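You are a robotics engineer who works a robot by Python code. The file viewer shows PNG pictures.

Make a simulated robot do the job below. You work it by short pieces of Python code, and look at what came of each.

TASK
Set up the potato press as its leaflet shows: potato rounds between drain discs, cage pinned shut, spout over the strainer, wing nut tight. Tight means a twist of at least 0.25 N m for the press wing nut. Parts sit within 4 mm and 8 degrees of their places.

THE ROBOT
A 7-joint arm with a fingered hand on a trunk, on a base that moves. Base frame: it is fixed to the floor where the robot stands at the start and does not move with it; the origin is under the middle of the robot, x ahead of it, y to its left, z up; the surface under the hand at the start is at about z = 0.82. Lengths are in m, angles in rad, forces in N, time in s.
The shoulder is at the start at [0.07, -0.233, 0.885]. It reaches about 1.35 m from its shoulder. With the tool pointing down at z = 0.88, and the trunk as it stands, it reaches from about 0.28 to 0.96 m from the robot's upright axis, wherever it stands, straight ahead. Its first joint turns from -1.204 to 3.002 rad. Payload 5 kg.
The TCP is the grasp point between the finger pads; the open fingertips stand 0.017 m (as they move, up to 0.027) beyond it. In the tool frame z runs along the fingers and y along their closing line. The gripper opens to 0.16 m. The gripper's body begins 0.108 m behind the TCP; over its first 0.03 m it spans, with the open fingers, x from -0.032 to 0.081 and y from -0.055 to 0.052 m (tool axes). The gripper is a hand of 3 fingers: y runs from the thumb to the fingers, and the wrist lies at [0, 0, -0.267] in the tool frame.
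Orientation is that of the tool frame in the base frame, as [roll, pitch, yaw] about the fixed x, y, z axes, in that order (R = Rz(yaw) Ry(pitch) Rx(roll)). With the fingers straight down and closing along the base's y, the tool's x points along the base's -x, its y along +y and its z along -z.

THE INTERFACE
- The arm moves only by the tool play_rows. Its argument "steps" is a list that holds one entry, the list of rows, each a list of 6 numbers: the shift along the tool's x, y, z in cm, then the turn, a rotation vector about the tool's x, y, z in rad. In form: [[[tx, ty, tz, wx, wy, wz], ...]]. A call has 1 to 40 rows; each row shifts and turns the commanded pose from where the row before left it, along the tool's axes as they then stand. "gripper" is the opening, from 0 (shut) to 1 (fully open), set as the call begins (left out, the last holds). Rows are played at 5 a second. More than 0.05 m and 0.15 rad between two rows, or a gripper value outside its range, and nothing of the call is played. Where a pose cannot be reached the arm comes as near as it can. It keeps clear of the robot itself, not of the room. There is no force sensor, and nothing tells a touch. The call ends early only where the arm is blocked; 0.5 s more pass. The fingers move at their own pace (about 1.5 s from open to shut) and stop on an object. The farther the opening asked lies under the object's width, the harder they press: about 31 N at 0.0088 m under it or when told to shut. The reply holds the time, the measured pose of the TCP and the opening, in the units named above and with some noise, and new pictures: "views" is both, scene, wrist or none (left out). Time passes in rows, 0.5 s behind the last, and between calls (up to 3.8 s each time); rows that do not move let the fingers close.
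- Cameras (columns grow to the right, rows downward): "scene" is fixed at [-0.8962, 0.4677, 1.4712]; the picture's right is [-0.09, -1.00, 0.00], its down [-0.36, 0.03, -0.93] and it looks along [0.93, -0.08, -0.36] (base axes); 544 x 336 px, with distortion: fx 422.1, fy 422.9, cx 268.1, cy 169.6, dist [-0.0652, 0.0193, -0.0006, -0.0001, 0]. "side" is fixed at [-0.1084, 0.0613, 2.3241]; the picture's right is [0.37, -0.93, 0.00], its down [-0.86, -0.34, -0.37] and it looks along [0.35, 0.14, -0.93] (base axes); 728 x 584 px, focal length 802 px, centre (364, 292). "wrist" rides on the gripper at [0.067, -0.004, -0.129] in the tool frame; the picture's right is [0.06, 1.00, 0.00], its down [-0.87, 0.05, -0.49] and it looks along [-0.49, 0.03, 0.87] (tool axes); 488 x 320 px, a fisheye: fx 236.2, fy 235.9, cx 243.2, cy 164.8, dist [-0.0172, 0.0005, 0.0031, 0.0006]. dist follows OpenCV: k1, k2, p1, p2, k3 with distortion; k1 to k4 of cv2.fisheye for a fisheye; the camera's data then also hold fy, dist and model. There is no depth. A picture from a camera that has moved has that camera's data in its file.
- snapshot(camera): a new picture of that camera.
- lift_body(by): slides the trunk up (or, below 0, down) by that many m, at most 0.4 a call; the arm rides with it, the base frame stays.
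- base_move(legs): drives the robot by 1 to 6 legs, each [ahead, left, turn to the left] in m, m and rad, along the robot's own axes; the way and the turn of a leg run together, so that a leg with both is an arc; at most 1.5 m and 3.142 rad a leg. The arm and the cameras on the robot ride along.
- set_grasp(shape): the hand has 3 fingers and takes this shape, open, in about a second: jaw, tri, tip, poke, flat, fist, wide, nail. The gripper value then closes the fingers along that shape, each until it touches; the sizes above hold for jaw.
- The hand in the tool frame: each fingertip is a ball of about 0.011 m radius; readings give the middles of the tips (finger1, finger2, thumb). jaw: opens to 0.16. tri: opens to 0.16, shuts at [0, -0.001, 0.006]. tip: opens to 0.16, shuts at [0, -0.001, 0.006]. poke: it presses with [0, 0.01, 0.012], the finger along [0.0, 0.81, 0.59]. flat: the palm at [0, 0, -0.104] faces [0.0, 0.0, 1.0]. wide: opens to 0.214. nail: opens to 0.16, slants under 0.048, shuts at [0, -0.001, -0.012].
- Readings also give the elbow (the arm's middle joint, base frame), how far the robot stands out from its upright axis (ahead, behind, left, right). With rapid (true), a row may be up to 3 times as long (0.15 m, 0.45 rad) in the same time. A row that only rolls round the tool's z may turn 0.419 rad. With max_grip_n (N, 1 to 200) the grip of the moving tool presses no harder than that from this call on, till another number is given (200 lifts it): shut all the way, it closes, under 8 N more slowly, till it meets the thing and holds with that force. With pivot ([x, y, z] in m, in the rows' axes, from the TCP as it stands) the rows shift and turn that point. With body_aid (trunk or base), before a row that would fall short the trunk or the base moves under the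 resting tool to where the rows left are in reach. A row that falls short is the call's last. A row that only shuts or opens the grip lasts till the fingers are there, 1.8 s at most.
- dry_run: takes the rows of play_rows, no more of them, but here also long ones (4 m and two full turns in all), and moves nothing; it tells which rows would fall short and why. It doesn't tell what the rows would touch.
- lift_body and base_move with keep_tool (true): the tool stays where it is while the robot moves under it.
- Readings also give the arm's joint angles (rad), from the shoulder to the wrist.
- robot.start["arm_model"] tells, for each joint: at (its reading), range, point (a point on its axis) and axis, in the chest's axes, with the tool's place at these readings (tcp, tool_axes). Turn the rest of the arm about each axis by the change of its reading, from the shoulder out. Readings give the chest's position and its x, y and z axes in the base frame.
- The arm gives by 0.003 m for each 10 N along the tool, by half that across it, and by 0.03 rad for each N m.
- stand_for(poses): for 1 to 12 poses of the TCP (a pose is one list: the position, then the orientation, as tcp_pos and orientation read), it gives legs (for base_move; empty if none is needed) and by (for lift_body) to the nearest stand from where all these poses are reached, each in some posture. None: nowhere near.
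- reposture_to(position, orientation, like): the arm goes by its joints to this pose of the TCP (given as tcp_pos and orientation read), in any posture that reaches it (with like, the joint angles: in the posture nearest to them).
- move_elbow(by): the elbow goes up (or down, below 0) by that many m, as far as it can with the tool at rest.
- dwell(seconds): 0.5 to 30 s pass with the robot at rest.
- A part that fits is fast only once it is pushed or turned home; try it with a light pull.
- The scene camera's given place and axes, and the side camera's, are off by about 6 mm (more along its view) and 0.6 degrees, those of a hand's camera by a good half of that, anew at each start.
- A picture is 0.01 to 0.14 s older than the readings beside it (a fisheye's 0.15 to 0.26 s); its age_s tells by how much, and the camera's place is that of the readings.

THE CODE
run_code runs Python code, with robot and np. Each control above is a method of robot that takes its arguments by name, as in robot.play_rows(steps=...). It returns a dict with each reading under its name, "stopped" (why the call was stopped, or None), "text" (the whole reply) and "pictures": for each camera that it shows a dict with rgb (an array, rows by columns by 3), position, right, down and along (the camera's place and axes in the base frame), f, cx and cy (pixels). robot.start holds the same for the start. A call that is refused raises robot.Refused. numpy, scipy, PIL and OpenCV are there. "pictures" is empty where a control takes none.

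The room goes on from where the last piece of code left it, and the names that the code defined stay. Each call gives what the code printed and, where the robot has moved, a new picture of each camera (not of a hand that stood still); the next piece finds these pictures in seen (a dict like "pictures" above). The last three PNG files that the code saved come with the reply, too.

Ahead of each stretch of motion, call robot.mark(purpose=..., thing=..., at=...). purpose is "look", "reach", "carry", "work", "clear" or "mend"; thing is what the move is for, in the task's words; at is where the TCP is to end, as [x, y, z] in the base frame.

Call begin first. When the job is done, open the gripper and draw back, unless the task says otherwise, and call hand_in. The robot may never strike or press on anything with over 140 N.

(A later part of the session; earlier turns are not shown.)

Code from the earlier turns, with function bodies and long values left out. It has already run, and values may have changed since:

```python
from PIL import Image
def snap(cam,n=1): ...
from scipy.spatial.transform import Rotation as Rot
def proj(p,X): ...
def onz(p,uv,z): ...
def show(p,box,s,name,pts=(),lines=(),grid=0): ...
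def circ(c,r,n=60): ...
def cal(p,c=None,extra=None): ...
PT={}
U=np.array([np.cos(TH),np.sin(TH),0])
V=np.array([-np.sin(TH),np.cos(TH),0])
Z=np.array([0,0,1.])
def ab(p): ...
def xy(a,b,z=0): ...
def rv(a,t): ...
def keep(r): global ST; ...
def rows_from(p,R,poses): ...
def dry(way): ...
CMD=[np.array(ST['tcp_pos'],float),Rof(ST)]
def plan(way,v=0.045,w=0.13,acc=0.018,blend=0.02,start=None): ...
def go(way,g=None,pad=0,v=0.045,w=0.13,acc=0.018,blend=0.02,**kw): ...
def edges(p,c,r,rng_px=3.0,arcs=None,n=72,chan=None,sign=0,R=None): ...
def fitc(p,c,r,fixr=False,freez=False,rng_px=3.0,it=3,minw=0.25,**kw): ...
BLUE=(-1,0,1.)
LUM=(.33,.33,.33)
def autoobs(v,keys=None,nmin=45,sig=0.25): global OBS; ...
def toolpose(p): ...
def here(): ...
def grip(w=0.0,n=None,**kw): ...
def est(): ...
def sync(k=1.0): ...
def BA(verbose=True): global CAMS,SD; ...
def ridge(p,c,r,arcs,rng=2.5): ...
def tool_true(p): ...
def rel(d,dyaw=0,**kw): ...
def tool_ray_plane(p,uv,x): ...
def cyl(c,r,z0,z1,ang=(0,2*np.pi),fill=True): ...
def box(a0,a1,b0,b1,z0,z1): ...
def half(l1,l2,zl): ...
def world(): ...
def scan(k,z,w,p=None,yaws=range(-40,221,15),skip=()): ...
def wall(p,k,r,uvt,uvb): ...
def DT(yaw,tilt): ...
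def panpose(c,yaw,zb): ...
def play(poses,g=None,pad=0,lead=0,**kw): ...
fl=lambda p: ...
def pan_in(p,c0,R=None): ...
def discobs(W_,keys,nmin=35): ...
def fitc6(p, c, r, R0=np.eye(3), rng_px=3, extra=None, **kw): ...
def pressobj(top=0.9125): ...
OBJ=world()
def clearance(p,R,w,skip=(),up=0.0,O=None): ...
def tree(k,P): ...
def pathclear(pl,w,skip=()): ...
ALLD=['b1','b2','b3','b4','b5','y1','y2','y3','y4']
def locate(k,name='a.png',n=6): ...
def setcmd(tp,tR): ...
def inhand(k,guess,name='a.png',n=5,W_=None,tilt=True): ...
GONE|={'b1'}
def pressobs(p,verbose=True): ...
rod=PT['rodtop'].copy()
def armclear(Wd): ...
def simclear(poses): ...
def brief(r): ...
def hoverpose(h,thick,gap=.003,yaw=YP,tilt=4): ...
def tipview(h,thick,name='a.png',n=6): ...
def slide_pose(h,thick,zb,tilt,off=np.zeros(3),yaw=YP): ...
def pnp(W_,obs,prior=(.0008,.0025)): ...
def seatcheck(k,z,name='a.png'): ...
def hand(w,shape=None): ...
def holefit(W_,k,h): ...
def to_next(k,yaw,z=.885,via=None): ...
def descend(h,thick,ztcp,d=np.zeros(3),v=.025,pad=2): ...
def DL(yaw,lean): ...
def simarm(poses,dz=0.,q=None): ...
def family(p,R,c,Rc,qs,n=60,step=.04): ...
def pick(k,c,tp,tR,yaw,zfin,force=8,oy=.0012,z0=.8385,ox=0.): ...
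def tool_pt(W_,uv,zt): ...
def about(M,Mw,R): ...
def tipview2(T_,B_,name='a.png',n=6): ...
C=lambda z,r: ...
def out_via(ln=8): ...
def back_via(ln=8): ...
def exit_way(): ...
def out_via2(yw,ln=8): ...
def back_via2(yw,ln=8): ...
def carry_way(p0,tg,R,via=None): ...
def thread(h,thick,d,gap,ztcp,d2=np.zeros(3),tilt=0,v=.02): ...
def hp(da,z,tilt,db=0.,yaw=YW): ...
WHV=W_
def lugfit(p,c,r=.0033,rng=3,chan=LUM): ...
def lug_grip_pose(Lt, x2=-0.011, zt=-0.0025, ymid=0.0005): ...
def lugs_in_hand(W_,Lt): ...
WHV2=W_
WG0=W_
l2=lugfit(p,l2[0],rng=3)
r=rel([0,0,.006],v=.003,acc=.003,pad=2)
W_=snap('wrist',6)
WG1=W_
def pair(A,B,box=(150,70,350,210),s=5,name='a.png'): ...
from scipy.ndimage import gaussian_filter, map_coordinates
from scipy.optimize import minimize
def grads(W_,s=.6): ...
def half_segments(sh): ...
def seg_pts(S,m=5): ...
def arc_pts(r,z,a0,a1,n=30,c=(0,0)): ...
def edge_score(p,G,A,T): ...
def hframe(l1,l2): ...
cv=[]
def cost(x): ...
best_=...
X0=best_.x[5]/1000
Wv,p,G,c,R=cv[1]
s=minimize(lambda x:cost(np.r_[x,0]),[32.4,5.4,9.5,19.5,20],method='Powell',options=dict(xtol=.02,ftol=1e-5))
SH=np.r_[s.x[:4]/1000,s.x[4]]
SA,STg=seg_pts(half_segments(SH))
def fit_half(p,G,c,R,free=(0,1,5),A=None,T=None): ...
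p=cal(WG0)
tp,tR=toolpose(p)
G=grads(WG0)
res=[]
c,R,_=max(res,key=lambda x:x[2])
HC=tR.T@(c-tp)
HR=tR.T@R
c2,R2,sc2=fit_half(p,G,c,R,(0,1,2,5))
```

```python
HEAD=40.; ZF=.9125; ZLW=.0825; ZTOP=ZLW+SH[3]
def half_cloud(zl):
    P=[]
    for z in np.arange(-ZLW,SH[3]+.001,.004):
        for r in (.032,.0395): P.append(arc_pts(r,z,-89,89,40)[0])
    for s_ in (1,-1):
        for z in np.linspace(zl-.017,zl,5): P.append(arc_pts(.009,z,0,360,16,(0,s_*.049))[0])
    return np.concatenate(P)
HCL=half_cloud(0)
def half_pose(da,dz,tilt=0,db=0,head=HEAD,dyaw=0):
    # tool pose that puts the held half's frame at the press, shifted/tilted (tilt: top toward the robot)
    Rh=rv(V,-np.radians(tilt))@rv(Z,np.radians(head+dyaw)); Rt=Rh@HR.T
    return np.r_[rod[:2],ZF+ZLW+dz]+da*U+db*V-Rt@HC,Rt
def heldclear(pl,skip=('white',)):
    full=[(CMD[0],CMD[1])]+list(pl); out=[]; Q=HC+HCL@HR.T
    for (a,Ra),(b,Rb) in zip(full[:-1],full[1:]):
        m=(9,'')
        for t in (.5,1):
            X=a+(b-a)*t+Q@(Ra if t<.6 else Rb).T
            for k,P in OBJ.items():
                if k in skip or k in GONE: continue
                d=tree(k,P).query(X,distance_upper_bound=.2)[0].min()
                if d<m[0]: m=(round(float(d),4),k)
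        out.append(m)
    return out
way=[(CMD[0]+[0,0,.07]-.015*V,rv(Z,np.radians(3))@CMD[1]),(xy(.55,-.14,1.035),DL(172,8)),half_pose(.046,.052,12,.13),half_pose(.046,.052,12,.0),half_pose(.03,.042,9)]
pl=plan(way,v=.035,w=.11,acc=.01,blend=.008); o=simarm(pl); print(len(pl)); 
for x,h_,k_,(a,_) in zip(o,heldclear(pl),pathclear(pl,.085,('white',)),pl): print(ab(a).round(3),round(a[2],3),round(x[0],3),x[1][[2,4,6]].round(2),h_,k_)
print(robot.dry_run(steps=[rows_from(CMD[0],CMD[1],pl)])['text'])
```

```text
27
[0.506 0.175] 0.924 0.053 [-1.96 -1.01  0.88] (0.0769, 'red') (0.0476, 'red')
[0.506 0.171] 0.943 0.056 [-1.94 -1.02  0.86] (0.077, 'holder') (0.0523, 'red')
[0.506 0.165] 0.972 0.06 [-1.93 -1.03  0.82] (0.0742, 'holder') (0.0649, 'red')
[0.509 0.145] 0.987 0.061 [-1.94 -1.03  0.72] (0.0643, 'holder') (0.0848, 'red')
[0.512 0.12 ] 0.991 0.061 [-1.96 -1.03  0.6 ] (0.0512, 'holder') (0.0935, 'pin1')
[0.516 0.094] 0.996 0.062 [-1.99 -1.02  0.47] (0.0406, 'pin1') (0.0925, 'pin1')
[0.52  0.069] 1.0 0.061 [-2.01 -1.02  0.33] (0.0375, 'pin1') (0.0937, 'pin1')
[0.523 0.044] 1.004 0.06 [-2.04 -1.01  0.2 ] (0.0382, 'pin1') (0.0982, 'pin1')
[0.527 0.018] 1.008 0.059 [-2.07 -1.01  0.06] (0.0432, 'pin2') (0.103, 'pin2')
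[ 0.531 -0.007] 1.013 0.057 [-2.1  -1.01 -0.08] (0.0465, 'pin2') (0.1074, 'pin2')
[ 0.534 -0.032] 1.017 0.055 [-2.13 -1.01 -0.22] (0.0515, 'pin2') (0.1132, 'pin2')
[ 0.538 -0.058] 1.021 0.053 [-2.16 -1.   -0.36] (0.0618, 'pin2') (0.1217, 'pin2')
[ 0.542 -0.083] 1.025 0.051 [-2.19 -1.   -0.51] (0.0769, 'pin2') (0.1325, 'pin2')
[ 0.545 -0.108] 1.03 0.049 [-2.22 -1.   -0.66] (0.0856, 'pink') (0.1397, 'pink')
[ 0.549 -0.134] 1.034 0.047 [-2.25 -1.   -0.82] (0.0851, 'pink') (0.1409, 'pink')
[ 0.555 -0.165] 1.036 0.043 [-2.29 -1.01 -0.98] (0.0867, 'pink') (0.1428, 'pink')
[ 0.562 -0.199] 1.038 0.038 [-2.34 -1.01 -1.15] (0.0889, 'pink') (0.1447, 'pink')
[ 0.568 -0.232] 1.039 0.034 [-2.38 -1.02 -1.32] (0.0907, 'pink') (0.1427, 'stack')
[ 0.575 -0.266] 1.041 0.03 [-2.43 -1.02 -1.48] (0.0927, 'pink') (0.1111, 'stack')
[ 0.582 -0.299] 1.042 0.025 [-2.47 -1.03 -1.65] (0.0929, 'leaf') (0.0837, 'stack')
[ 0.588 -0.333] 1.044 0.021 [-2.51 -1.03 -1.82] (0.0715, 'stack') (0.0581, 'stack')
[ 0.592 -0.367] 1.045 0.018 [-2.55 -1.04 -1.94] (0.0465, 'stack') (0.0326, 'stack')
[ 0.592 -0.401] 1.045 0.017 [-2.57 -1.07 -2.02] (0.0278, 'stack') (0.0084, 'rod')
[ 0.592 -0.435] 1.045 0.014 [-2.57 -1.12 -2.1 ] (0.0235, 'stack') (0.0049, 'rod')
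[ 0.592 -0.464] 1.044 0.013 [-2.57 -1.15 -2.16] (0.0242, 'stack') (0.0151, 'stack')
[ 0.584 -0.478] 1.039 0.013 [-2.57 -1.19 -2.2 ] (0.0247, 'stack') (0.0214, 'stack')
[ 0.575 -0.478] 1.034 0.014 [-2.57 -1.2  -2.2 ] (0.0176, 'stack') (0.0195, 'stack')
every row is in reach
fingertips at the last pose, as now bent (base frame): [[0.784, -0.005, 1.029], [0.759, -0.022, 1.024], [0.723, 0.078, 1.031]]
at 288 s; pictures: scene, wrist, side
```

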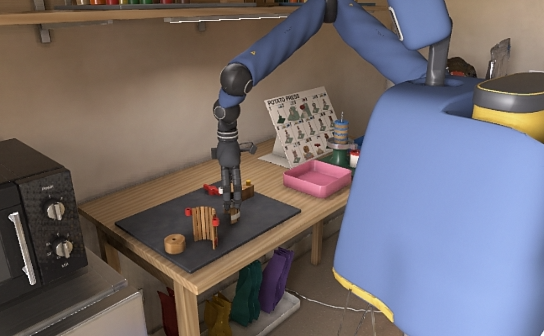

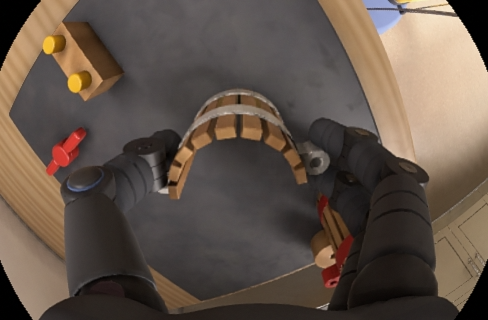

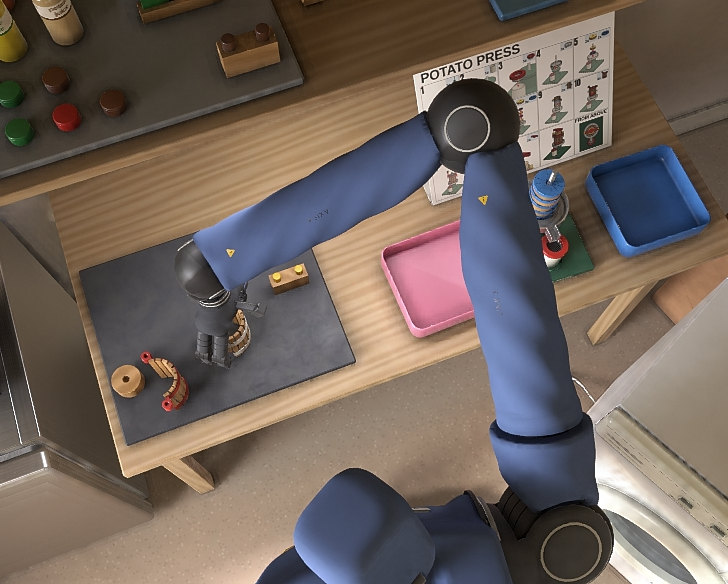

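```python
way=[(CMD[0]+[0,0,.07]-.015*V,rv(Z,np.radians(3))@CMD[1]),(xy(.555,-.14,1.035),DL(175,9)),half_pose(.058,.056,15,.13,dyaw=4),half_pose(.058,.056,15,.03,dyaw=3),half_pose(.048,.05,13,.0),half_pose(.028,.04,9)]
pl=plan(way,v=.035,w=.11,acc=.01,blend=.008); o=simarm(pl); print(len(pl)); 
for x,h_,k_,(a,_) in list(zip(o,heldclear(pl),pathclear(pl,.085,('white',)),pl))[-12:]: print(ab(a).round(3),round(a[2],3),round(x[0],3),x[1][[2,4,6]].round(2),h_,k_)
print(robot.dry_run(steps=[rows_from(CMD[0],CMD[1],pl)])['text'][:100])
```

```text
28
[ 0.564 -0.177] 1.038 0.041 [-2.32 -1.   -1.09] (0.0881, 'pink') (0.1434, 'pink')
[ 0.572 -0.21 ] 1.04 0.037 [-2.36 -1.   -1.26] (0.0907, 'pink') (0.1456, 'pink')
[ 0.579 -0.243] 1.042 0.033 [-2.4  -1.01 -1.43] (0.0934, 'pink') (0.1331, 'stack')
[ 0.587 -0.276] 1.044 0.029 [-2.44 -1.01 -1.59] (0.091, 'leaf') (0.1056, 'stack')
[ 0.595 -0.309] 1.047 0.025 [-2.49 -1.01 -1.76] (0.0821, 'leaf') (0.0797, 'stack')
[ 0.603 -0.342] 1.049 0.022 [-2.53 -1.   -1.93] (0.0736, 'stack') (0.0568, 'stack')
[ 0.604 -0.376] 1.049 0.02 [-2.56 -1.01 -2.02] (0.0522, 'stack') (0.0355, 'rod')
[ 0.604 -0.409] 1.049 0.019 [-2.57 -1.06 -2.09] (0.0383, 'stack') (0.0207, 'rod')
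[ 0.604 -0.443] 1.049 0.017 [-2.57 -1.1  -2.16] (0.0361, 'stack') (0.0212, 'rod')
[ 0.596 -0.471] 1.044 0.016 [-2.57 -1.15 -2.18] (0.0339, 'stack') (0.0237, 'stack')
[ 0.582 -0.478] 1.037 0.016 [-2.57 -1.19 -2.2 ] (0.0233, 'stack') (0.022, 'stack')
[ 0.573 -0.478] 1.032 0.017 [-2.57 -1.2  -2.2 ] (0.0159, 'stack') (0.0181, 'stack')
every row is in reach
fingertips at the last pose, as now bent (base frame): [[0.782, -0.007, 1.026]
at 288 s; pictures: scene, wrist, side
```

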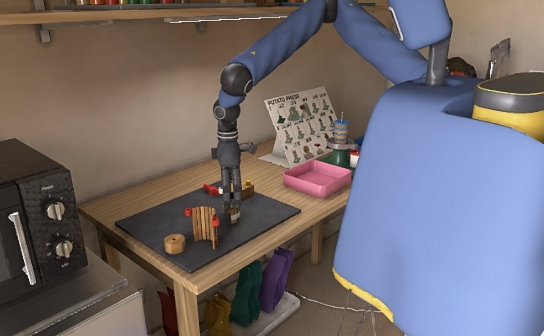

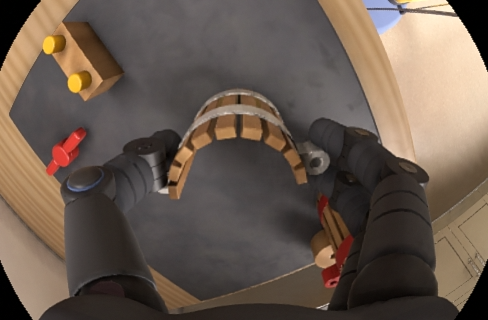

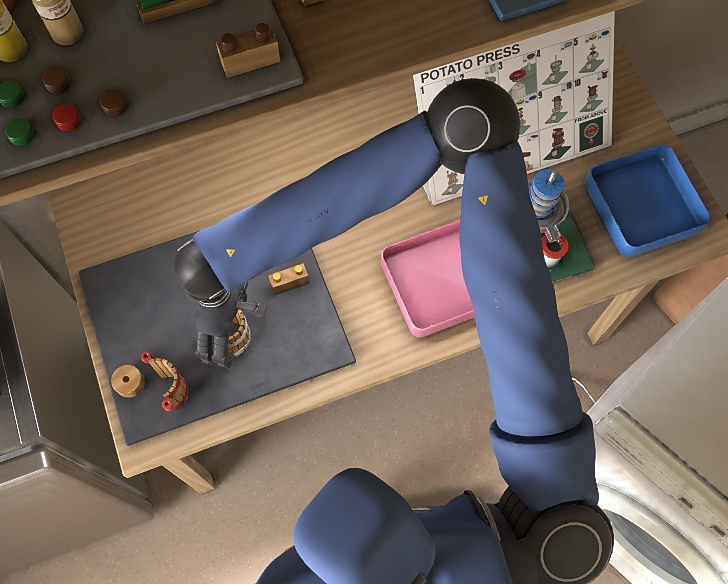

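```python
GONE.add('white')
r=play(pl,pad=2); print(r['fingertips'])
W_=snap('wrist',6); WP1=W_
p=cal(W_); tp,tR=toolpose(p)
c,R,sc=fit_half(p,grads(W_),tp+tR@HC,tR@HR); print('in tool',tR.T@(c-tp)*1000,np.degrees(np.arctan2((tR.T@R)[1,0],(tR.T@R)[0,0])),sc)
show(W_,(140,60,360,280),5,'a.png',proj(p,[rod]),lines=[proj(p,c+np.array(s_)@R.T) for s_ in half_segments(SH)]+[proj(p,circ(np.r_[rod[:2],1.0065],.0289)),proj(p,circ(PT['panP'],.0558))],grid=10)
```

```text
t 294.9 tcp [0.7454, 0.0292, 1.0332] ab [ 0.5714 -0.4796] yaw -152.38 lean [0.1169 0.0945] w 0.0807 stopped None q [2.536, 0.998, -2.403, 1.915, -1.328, 0.346, -2.215] shelf 0.014 chest tilt [0.0059, -0.0023]
   rows 30 err mm (a,b,z) [-2.1 -1.1  1.1] rot mrad [-3.2  3.2 -3.4]
[[0.0146, 0.0501, 0.0062], [-0.0147, 0.0528, 0.0056], [0.0, -0.051, 0.005]]
in tool [-10.0009  -4.3045  -4.354 ] -12.191178835630701 0.3859155261106991
at 295 s; pictures: scene, wrist, side, a.png
```

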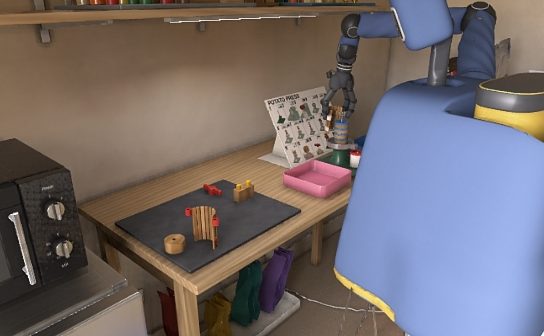

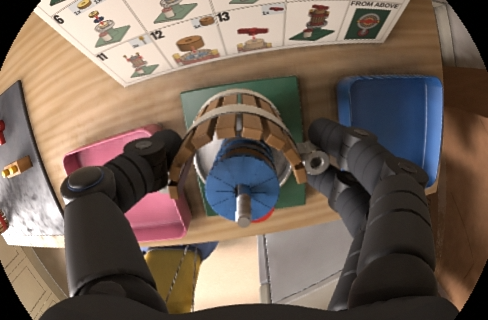

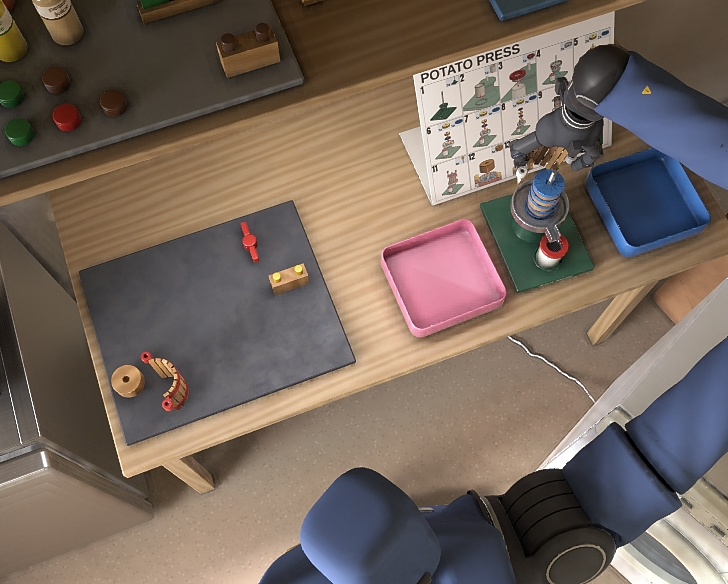

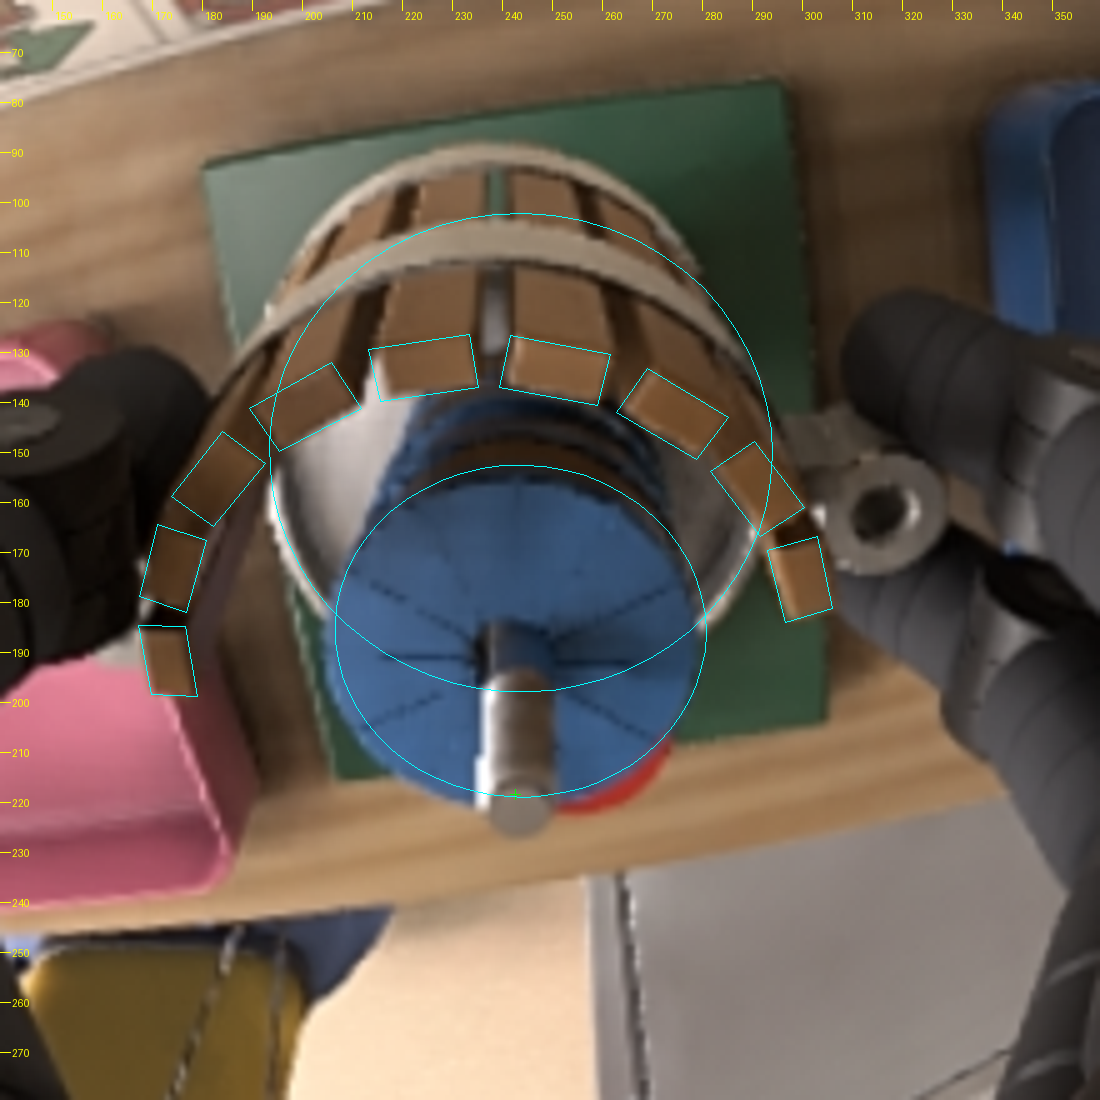

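```python
W_=snap('wrist',12); WP1=W_
show(W_,(110,0,400,90),5,'b.png')
print({k:np.round(v,4).tolist() for k,v in PT.items() if k not in ALLD})
p=cal(W_)
c1,rr,md,n,E=fitc(p,PT['panP'],.0558,fixr=True,chan=LUM,rng_px=2); print('pan',1000*ab(c1-PT['panP']),md,n)
c2,rr,md,n,E2=fitc(p,np.r_[rod[:2],1.0065],.0289,freez=True,chan=BLUE,rng_px=4); print('disc',1000*ab(c2-rod),c2[2],md,n)
show(W_,(175,70,315,235),7,'a.png',np.r_[E[::2],E2[::2]],grid=10)
```

```text
{'block': [0.1071, 0.6248, 0.8594], 'cup': [0.4626, 0.429, 0.8846], 'matc1': [0.3082, 0.2414, 0.8264], 'matc2': [0.0002, 0.576, 0.8264], 'matc3': [0.2762, 0.8312, 0.8264], 'matc4': [0.5864, 0.4955, 0.8264], 'nut': [0.4555, 0.5308, 0.8521], 'pan': [0.269, 0.613, 0.8345], 'pin1': [0.3946, 0.4403, 0.8859], 'pin2': [0.4248, 0.4071, 0.8859], 'rl1': [0.1478, 0.5849, 0.9296], 'rl2': [0.083, 0.5092, 0.9296], 'rodbot': [0.7142, 0.0114, 0.9081], 'rodtop': [0.7141, 0.0113, 1.0486], 'str': [0.3643, 0.4953, 0.8495], 'wl1': [0.334, 0.4159, 0.9119], 'wl2': [0.252, 0.359, 0.9119], 'bc1': [0.6679, -0.1355, 0.8335], 'bc2': [0.7205, 0.1258, 0.8335], 'bc3': [0.8283, -0.0033, 0.8335], 'ring': [0.6504, -0.0389, 0.8421], 'bc4': [0.562, -0.0058, 0.8335], 'panrim': [0.269, 0.613, 0.8486], 'str2': [0.6532, -0.0406, 0.893], 'panP': [0.7149, 0.0131, 0.9246]}
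pan [0.1237 0.8123] 0.6223696629808398 11
disc [-0.9687  1.7881] 1.0086305583675113 0.2163847551458429 61
at 295 s; pictures: b.png, a.png
```

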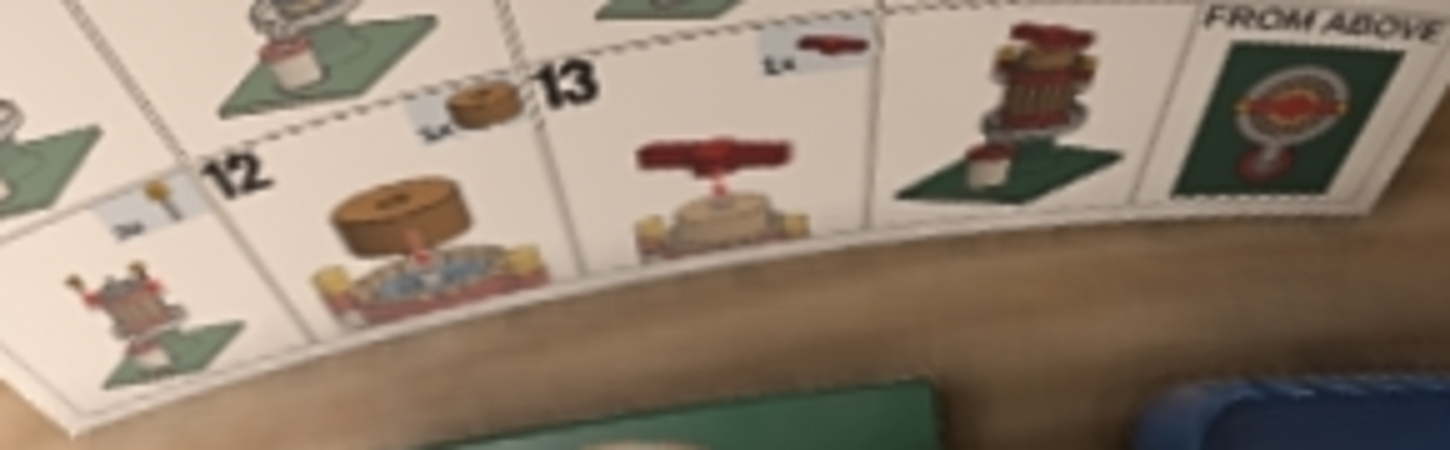

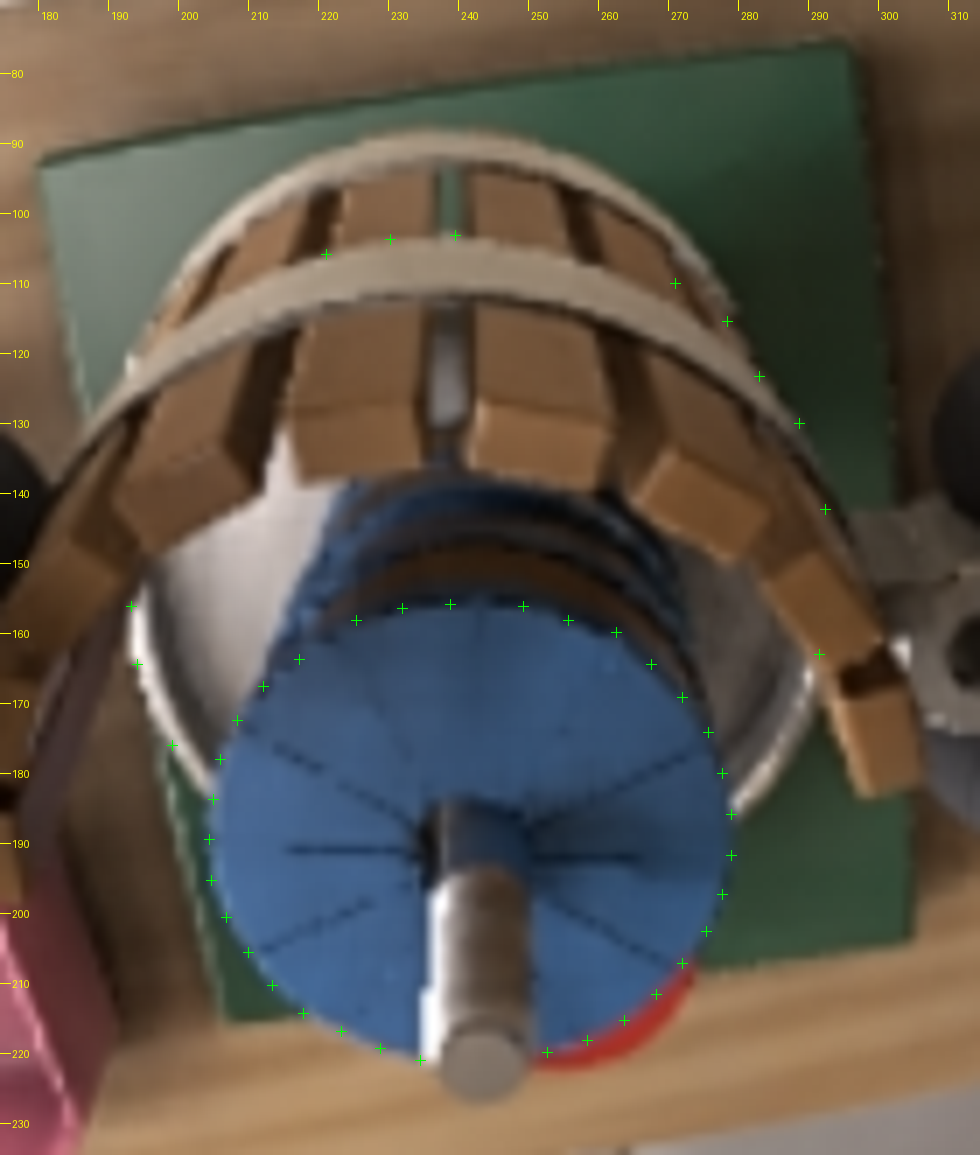

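```python
obs=[(PT['bc2'],np.array([180.2,93.2]),.6),(PT['bc3'],np.array([295.6,75.8]),.6),(PT['bc1'],np.array([305.0,204]),.6),(PT['bc4'],np.array([206.8,215.8]),.6)]
print([ (proj(cal(W_),X)[0]-uv).round(1) for X,uv,_ in obs])
p=pnp(W_,obs); tp,tR=tool_true(p); print(tp,ST['tcp_pos'],CMD[0])
c2,rr,md,n,E2=fitc(p,np.r_[rod[:2],1.0065],.0289,freez=True,chan=BLUE,rng_px=4); print('disc',1000*ab(c2-rod),c2[2],md,n)
for z in (1.0486,1.05,1.052): print(z,1000*ab(onz(p,np.array([[243.6,221.6]]),z)[0]-rod))
c=tp+tR@HC; R=tR@HR; print('half centre - rod',1000*ab(c-rod),c[2]-ZF-ZLW,'heading',np.degrees(np.arctan2(R[1,0],R[0,0])),'axis',ab(R[:,2]))
print(np.degrees(np.arctan2(*(PT['bc2']-PT['bc4'])[[1,0]])),np.degrees(np.arctan2(*(PT['bc3']-PT['bc1'])[[1,0]])))
```

```text
[array([-0.2, -1. ]), array([ 0.6, -1. ]), array([ 0. , -0.7]), array([ 0.2, -1.2])]
pnp [ 0.1 -0.5 -0.2  2.4  0.3  0.4] [[-0.3, -0.1], [0.4, -0.2], [-0.1, 0.1], [0.1, -0.4]]
[0.7466 0.0297 1.034 ] [0.7454, 0.0292, 1.0332] [0.7462 0.0314 1.0321]
disc [-0.0857  1.4964] 1.0084085799169344 0.24249397219901858 60
1.0486 [-1.5373 -0.404 ]
1.05 [-0.5897 -0.6026]
1.052 [ 0.7641 -0.8864]
half centre - rod [27.1636 -1.5609] 0.04190620672085056 heading 39.73769313519826 axis [-0.1536  0.0045]
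39.68886700340552 39.47432668811223
at 295 s; pictures: none, as the robot has not moved
```

```python
COR=.0008*U+.0014*V+[0,0,-.0015]
def hpose(*a,**k): p_,R_=half_pose(*a,**k); return p_+COR,R_
way=[hpose(.012,.024,4),hpose(.003,.008,.5)]
pl=plan(way,v=.012,w=.05,acc=.005,blend=.003); o=simarm(pl)
for x,h_,k_,(a,_) in list(zip(o,heldclear(pl),pathclear(pl,.085,('white',)),pl)): print(ab(a).round(3),round(a[2],3),round(x[0],3),x[1][[2,4,6]].round(2),h_,k_)
if min(x[0] for x in o)>=.010:
    r=play(pl,pad=2)
    W_=snap('wrist',8); p=cal(W_); tp,tR=toolpose(p)
    c,R,sc=fit_half(p,grads(W_),tp+tR@HC,tR@HR); print('in tool',tR.T@(c-tp)*1000,np.degrees(np.arctan2((tR.T@R)[1,0],(tR.T@R)[0,0])),sc)
    show(W_,(150,50,350,250),5,'a.png',proj(p,[rod,PT['bc1'],PT['bc2'],PT['bc3'],PT['bc4']]),grid=10)
```

```text
[ 0.571 -0.478] 1.029 0.013 [-2.4  -1.33 -2.22] (0.0136, 'stack') (0.0162, 'stack')
[ 0.566 -0.478] 1.023 0.013 [-2.41 -1.34 -2.22] (0.0091, 'stack') (0.0133, 'stack')
[ 0.56  -0.477] 1.016 0.013 [-2.42 -1.35 -2.23] (0.0053, 'stack') (0.0118, 'stack')
[ 0.555 -0.477] 1.008 0.015 [-2.42 -1.36 -2.23] (0.003, 'stack') (0.012, 'stack')
[ 0.551 -0.477] 1.001 0.017 [-2.43 -1.36 -2.24] (0.0021, 'stack') (0.0125, 'stack')
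[ 0.549 -0.477] 0.997 0.019 [-2.43 -1.37 -2.24] (0.0018, 'stack') (0.0132, 'stack')
t 296.6 tcp [0.7233, 0.0143, 0.9978] ab [ 0.545  -0.4757] yaw -152.33 lean [ 0.0012 -0.0045] w 0.0805 stopped None q [2.489, 0.955, -2.442, 1.895, -1.363, 0.424, -2.232] shelf 0.02 chest tilt [0.006, -0.0021]
   rows 8 err mm (a,b,z) [-3.7  1.3  0.6] rot mrad [ 0.8  7.6 -4.7]
in tool [-10.0402  -3.9999  -4.3522] -12.30672135966649 0.4112374184823363
at 297 s; pictures: scene, wrist, side, a.png
```

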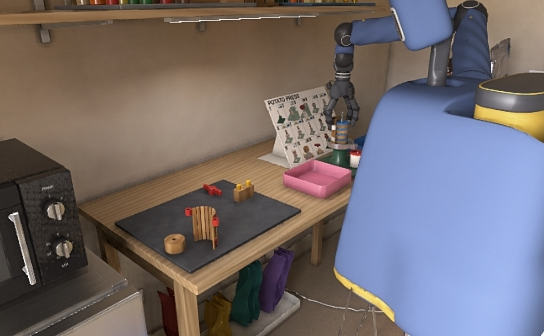

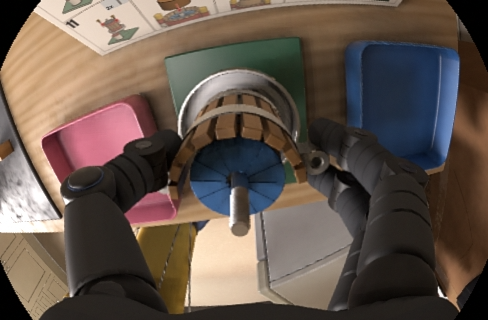

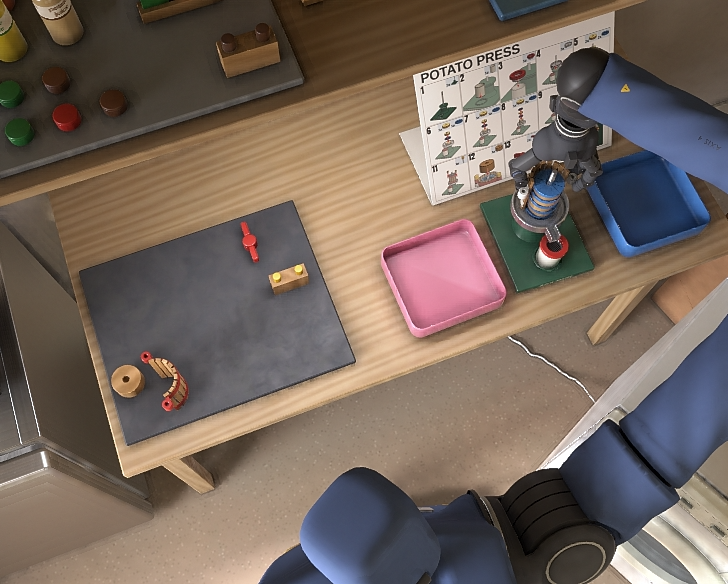

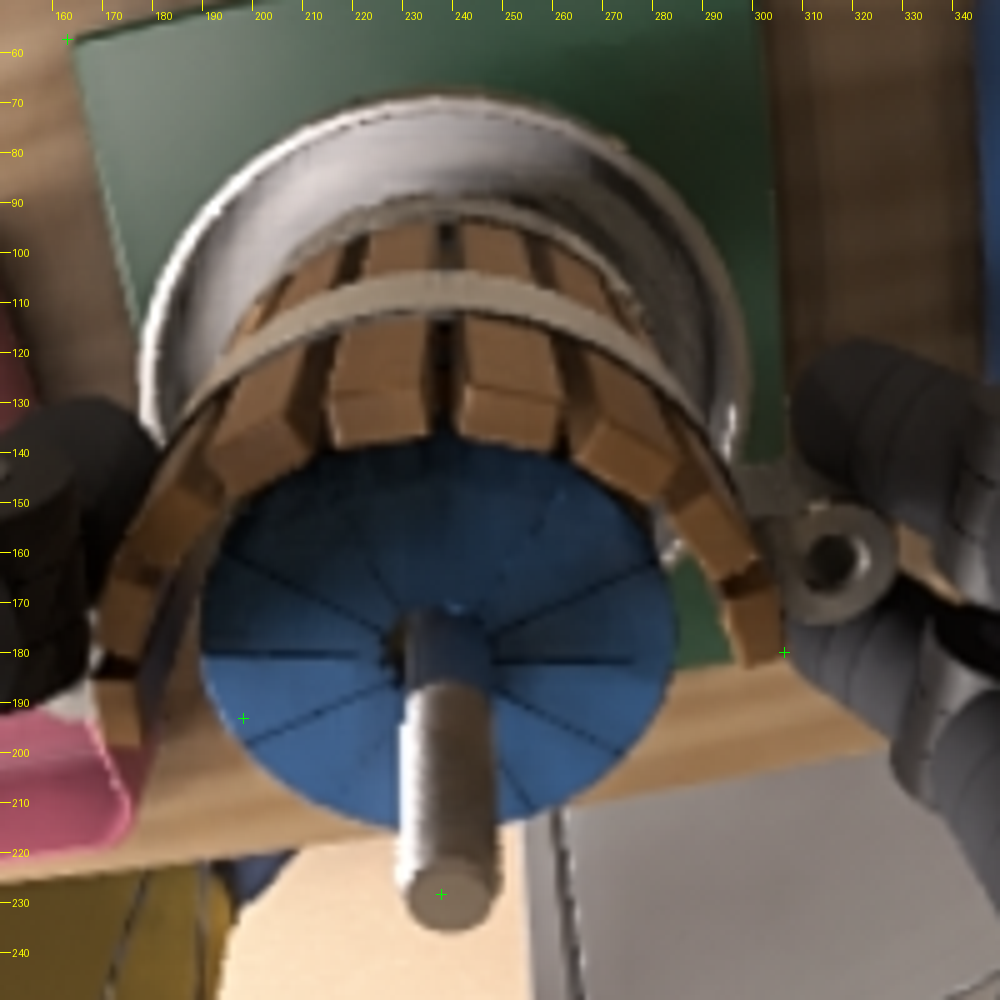

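```python
TIP=np.r_[rod[:2],1.0505]
p=cal(W_); c1,rr,md,n,E=fitc(p,PT['panP'],.0558,fixr=True,chan=LUM,rng_px=3); print('pan',1000*ab(c1-PT['panP']),md,n)
show(W_,(150,25,320,75),7,'b.png',grid=5)
obs=[(PT['bc2'],np.array([164.2,58.0]),.7),(TIP,np.array([239.4,228.3]),.5)]+([(PT['panP'],proj(p,c1)[0],.4)] if md<.4 else [])
p=pnp(W_,obs); tp,tR=tool_true(p); print(tp,ST['tcp_pos'],CMD[0])
c,R,sc=fit_half(p,grads(W_),tp+tR@HC,tR@HR)
print('half centre - rod',1000*ab(c-rod),c[2]-ZF-ZLW,'heading',np.degrees(np.arctan2(R[1,0],R[0,0])),'axis',ab(R[:,2]))
c2,rr,md,n,E2=fitc(p,np.r_[rod[:2],1.008],.0289,freez=True,chan=BLUE,rng_px=4); print('disc',1000*ab(c2-rod),c2[2],md,n)
show(W_,(150,50,350,250),5,'a.png',E[::2],lines=[proj(p,c+arc_pts(.039,-.065,-80,80)[0]@R.T),proj(p,circ(PT['panP'],.0558)),proj(p,circ(np.r_[rod[:2],1.008],.005))],grid=10)
```

```text
pan [-2.5626  0.3343] 0.1935568738144761 29
pnp [-0.6  0.5 -2.7  1.7  0.5  0.3] [[-0.3, 0.3], [-0.3, 0.7], [0.4, -2.4]]
[0.7266 0.0147 1.    ] [0.7233, 0.0143, 0.9978] [0.7269 0.0159 0.9972]
half centre - rod [2.748  0.5446] 0.00930731445999057 heading 40.0088733083721 axis [-0.0025  0.0029]
disc [0.2752 1.4476] 1.00917074139468 0.26048439514113186 46
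at 297 s; pictures: b.png, a.png
```

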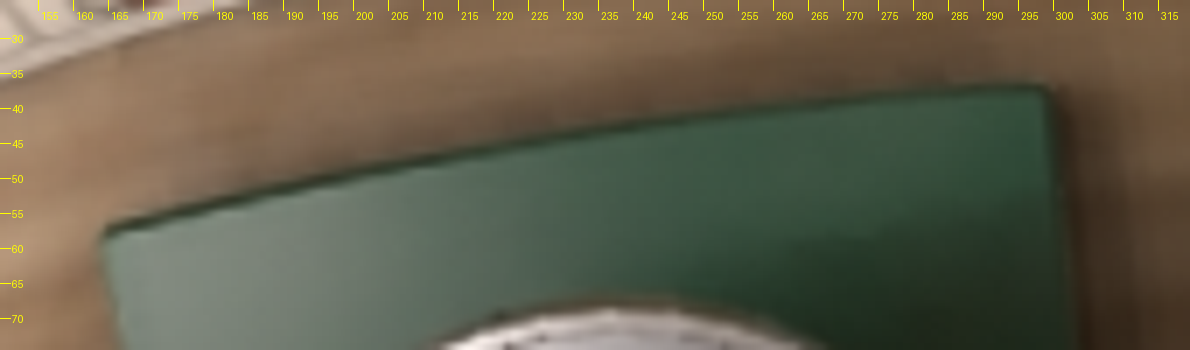

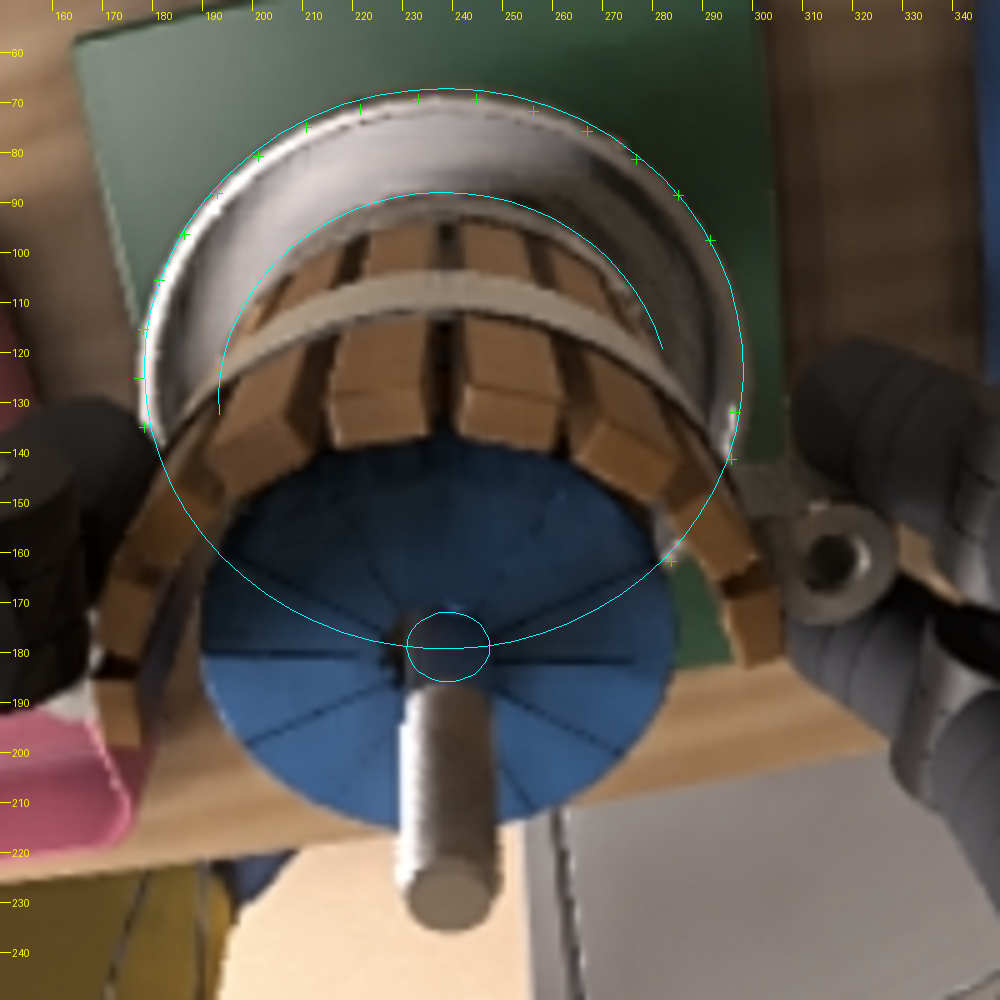

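```python
p0=CMD[0]; d=-.002*U-.0003*V
r=play([(p0+d*.7+[0,0,-.003],CMD[1]),(p0+d+[0,0,-.006],CMD[1]),(p0+d+[0,0,-.008],CMD[1]),(p0+d+[0,0,-.0095],CMD[1])],pad=2); print(r['fingertips'])
def pressview(W_,tipuv=None,extra=()):
    p=cal(W_); c1,rr,md,n,E=fitc(p,TIP,.0043,chan=LUM,rng_px=3,n=24); print('tip fit',1000*ab(c1-TIP),round(rr*1000,2),round(md,2),n)
    return proj(p,c1)[0]
W_=snap('wrist',8); p=cal(W_); tp,tR=toolpose(p); WP3=W_
c,R,sc=fit_half(p,grads(W_),tp+tR@HC,tR@HR,(0,1,2,5)); print('in tool',tR.T@(c-tp)*1000,np.degrees(np.arctan2((tR.T@R)[1,0],(tR.T@R)[0,0])),sc)
c2,rr,md,n,E2=fitc(p,np.r_[rod[:2],1.008],.0289,freez=True,chan=BLUE,rng_px=4); print('disc',1000*ab(c2-rod),c2[2],md,n,'disc top below half lug top',c2[2]-c[2],'disc-half',1000*ab(c2-c))
show(W_,(150,50,350,260),5,'a.png',proj(p,[TIP]),grid=10)
```

```text
t 297.9 tcp [0.723, 0.0136, 0.99] ab [ 0.5443 -0.4761] yaw -152.44 lean [ 0.0049 -0.0072] w 0.0802 stopped None q [2.478, 0.96, -2.442, 1.902, -1.358, 0.41, -2.229] shelf 0.026 chest tilt [0.0055, -0.0021]
   rows 6 err mm (a,b,z) [-2.4  1.3  2.3] rot mrad [-3.6  6.7 -6.7]
[[0.0146, 0.0501, 0.0062], [-0.0147, 0.0528, 0.0056], [0.0001, -0.051, 0.005]]
in tool [-10.7612  -3.8303  -5.5358] -12.20076990129349 0.41196812928741433
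disc [-0.6274  1.121 ] 1.0061509227469747 0.21888692439557494 47 disc top below half lug top 0.010713727463010247 disc-half [-0.6645  1.2263]
at 298 s; pictures: scene, wrist, side, a.png
```

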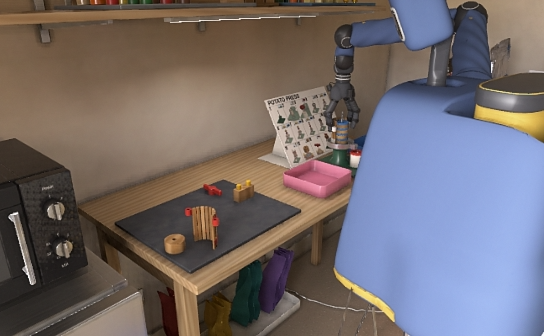

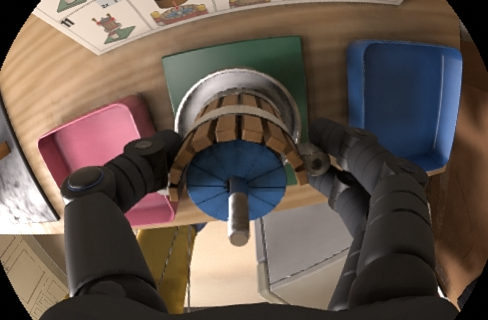

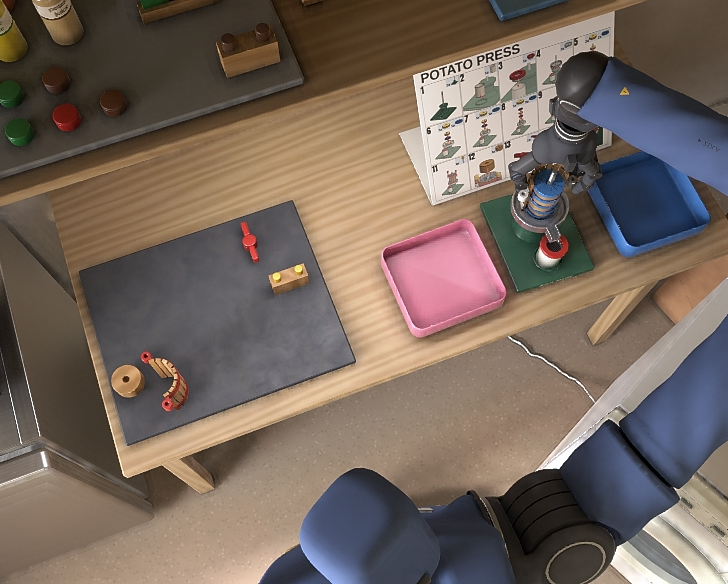

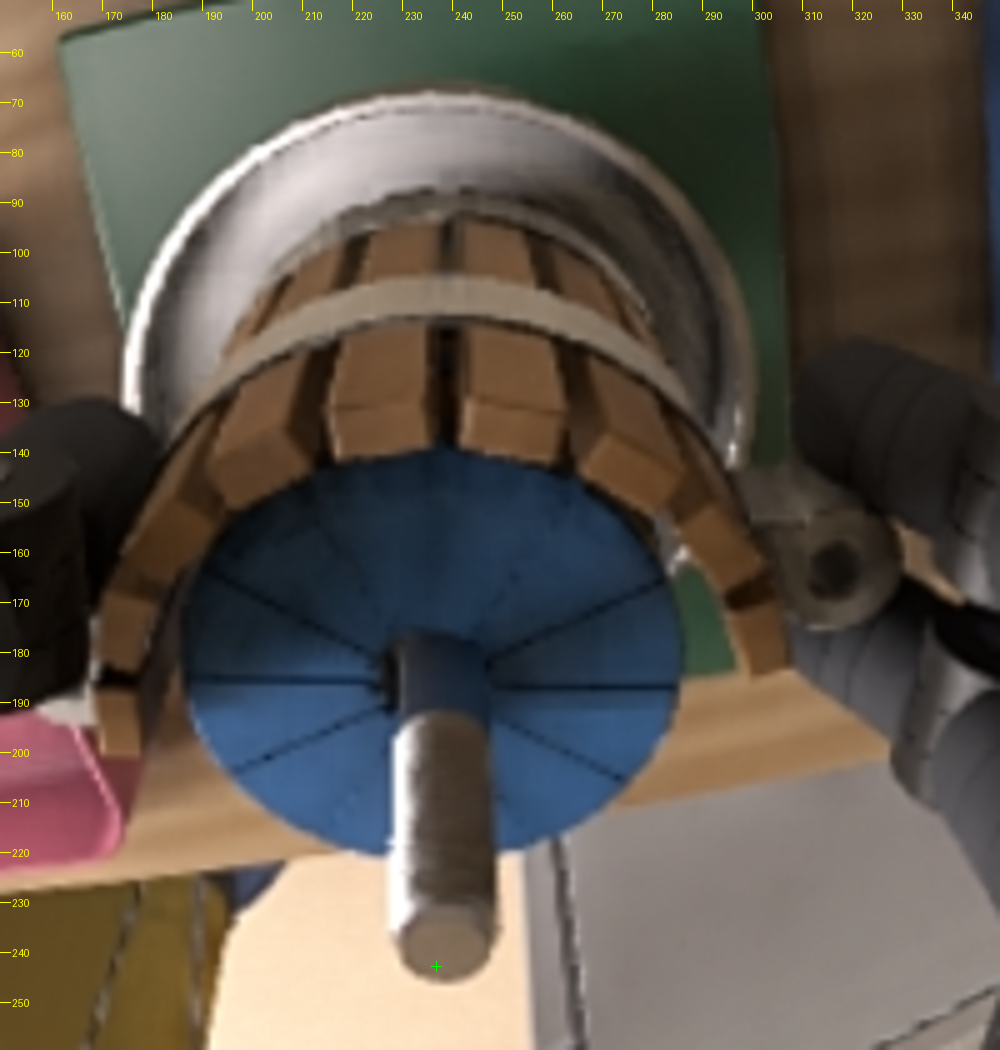

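```python
robot.mark(purpose='clear',thing='white cage half',at=fl(CMD[0]))
r=play([(CMD[0]+[0,0,.002],CMD[1])],g=.155,pad=4); print(r['fingertips'])
W_=snap('wrist',8); p=cal(W_); tp,tR=toolpose(p); WP4=W_
c,R,sc=fit_half(p,grads(W_),c,R,(0,1,2,5)); print('half-rod',1000*ab(c-rod),c[2],np.degrees(np.arctan2(R[1,0],R[0,0])),sc)
c2,rr,md,n,E2=fitc(p,np.r_[rod[:2],1.007],.0289,freez=True,chan=BLUE,rng_px=4); print('disc',1000*ab(c2-rod),c2[2],md,n,'disc-half',1000*ab(c2-c))
LW=[lugfit(p,c+s_*.049*R[:,1]) for s_ in (1,-1)]; print([(1000*ab(l[0]-rod),l[1:]) for l in LW])
show(W_,(140,50,350,260),5,'a.png',proj(p,[TIP]+[l[0] for l in LW]),grid=10)
```

```text
t 299.4 tcp [0.7248, 0.0128, 0.9884] ab [ 0.5451 -0.4779] yaw -152.27 lean [ 0.0021 -0.0041] w 0.1499 stopped None q [2.478, 0.962, -2.442, 1.901, -1.358, 0.412, -2.231] shelf 0.027 chest tilt [0.0059, -0.0021]
   rows 5 err mm (a,b,z) [-1.6 -0.5 -1.3] rot mrad [ 0.5  6.7 -3.7]
[[0.0152, 0.0874, 0.0064], [-0.0147, 0.089, 0.0064], [-0.0003, -0.0875, 0.0054]]
half-rod [-0.8914  1.1127] 0.9958902663576277 39.64562193109377 0.41647941213356865
disc [-1.6528  2.402 ] 1.0064780440321368 0.21448040158062473 52 disc-half [-0.7614  1.2894]
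[(array([ 0.8517, 50.8466]), (np.float64(0.004162286722985671), 0.17989434352658984, 25)), (array([ -2.5549, -48.2565]), (np.float64(0.0034809129333777354), 0.28476882295638123, 18))]
at 299 s; pictures: scene, wrist, side, a.png
```

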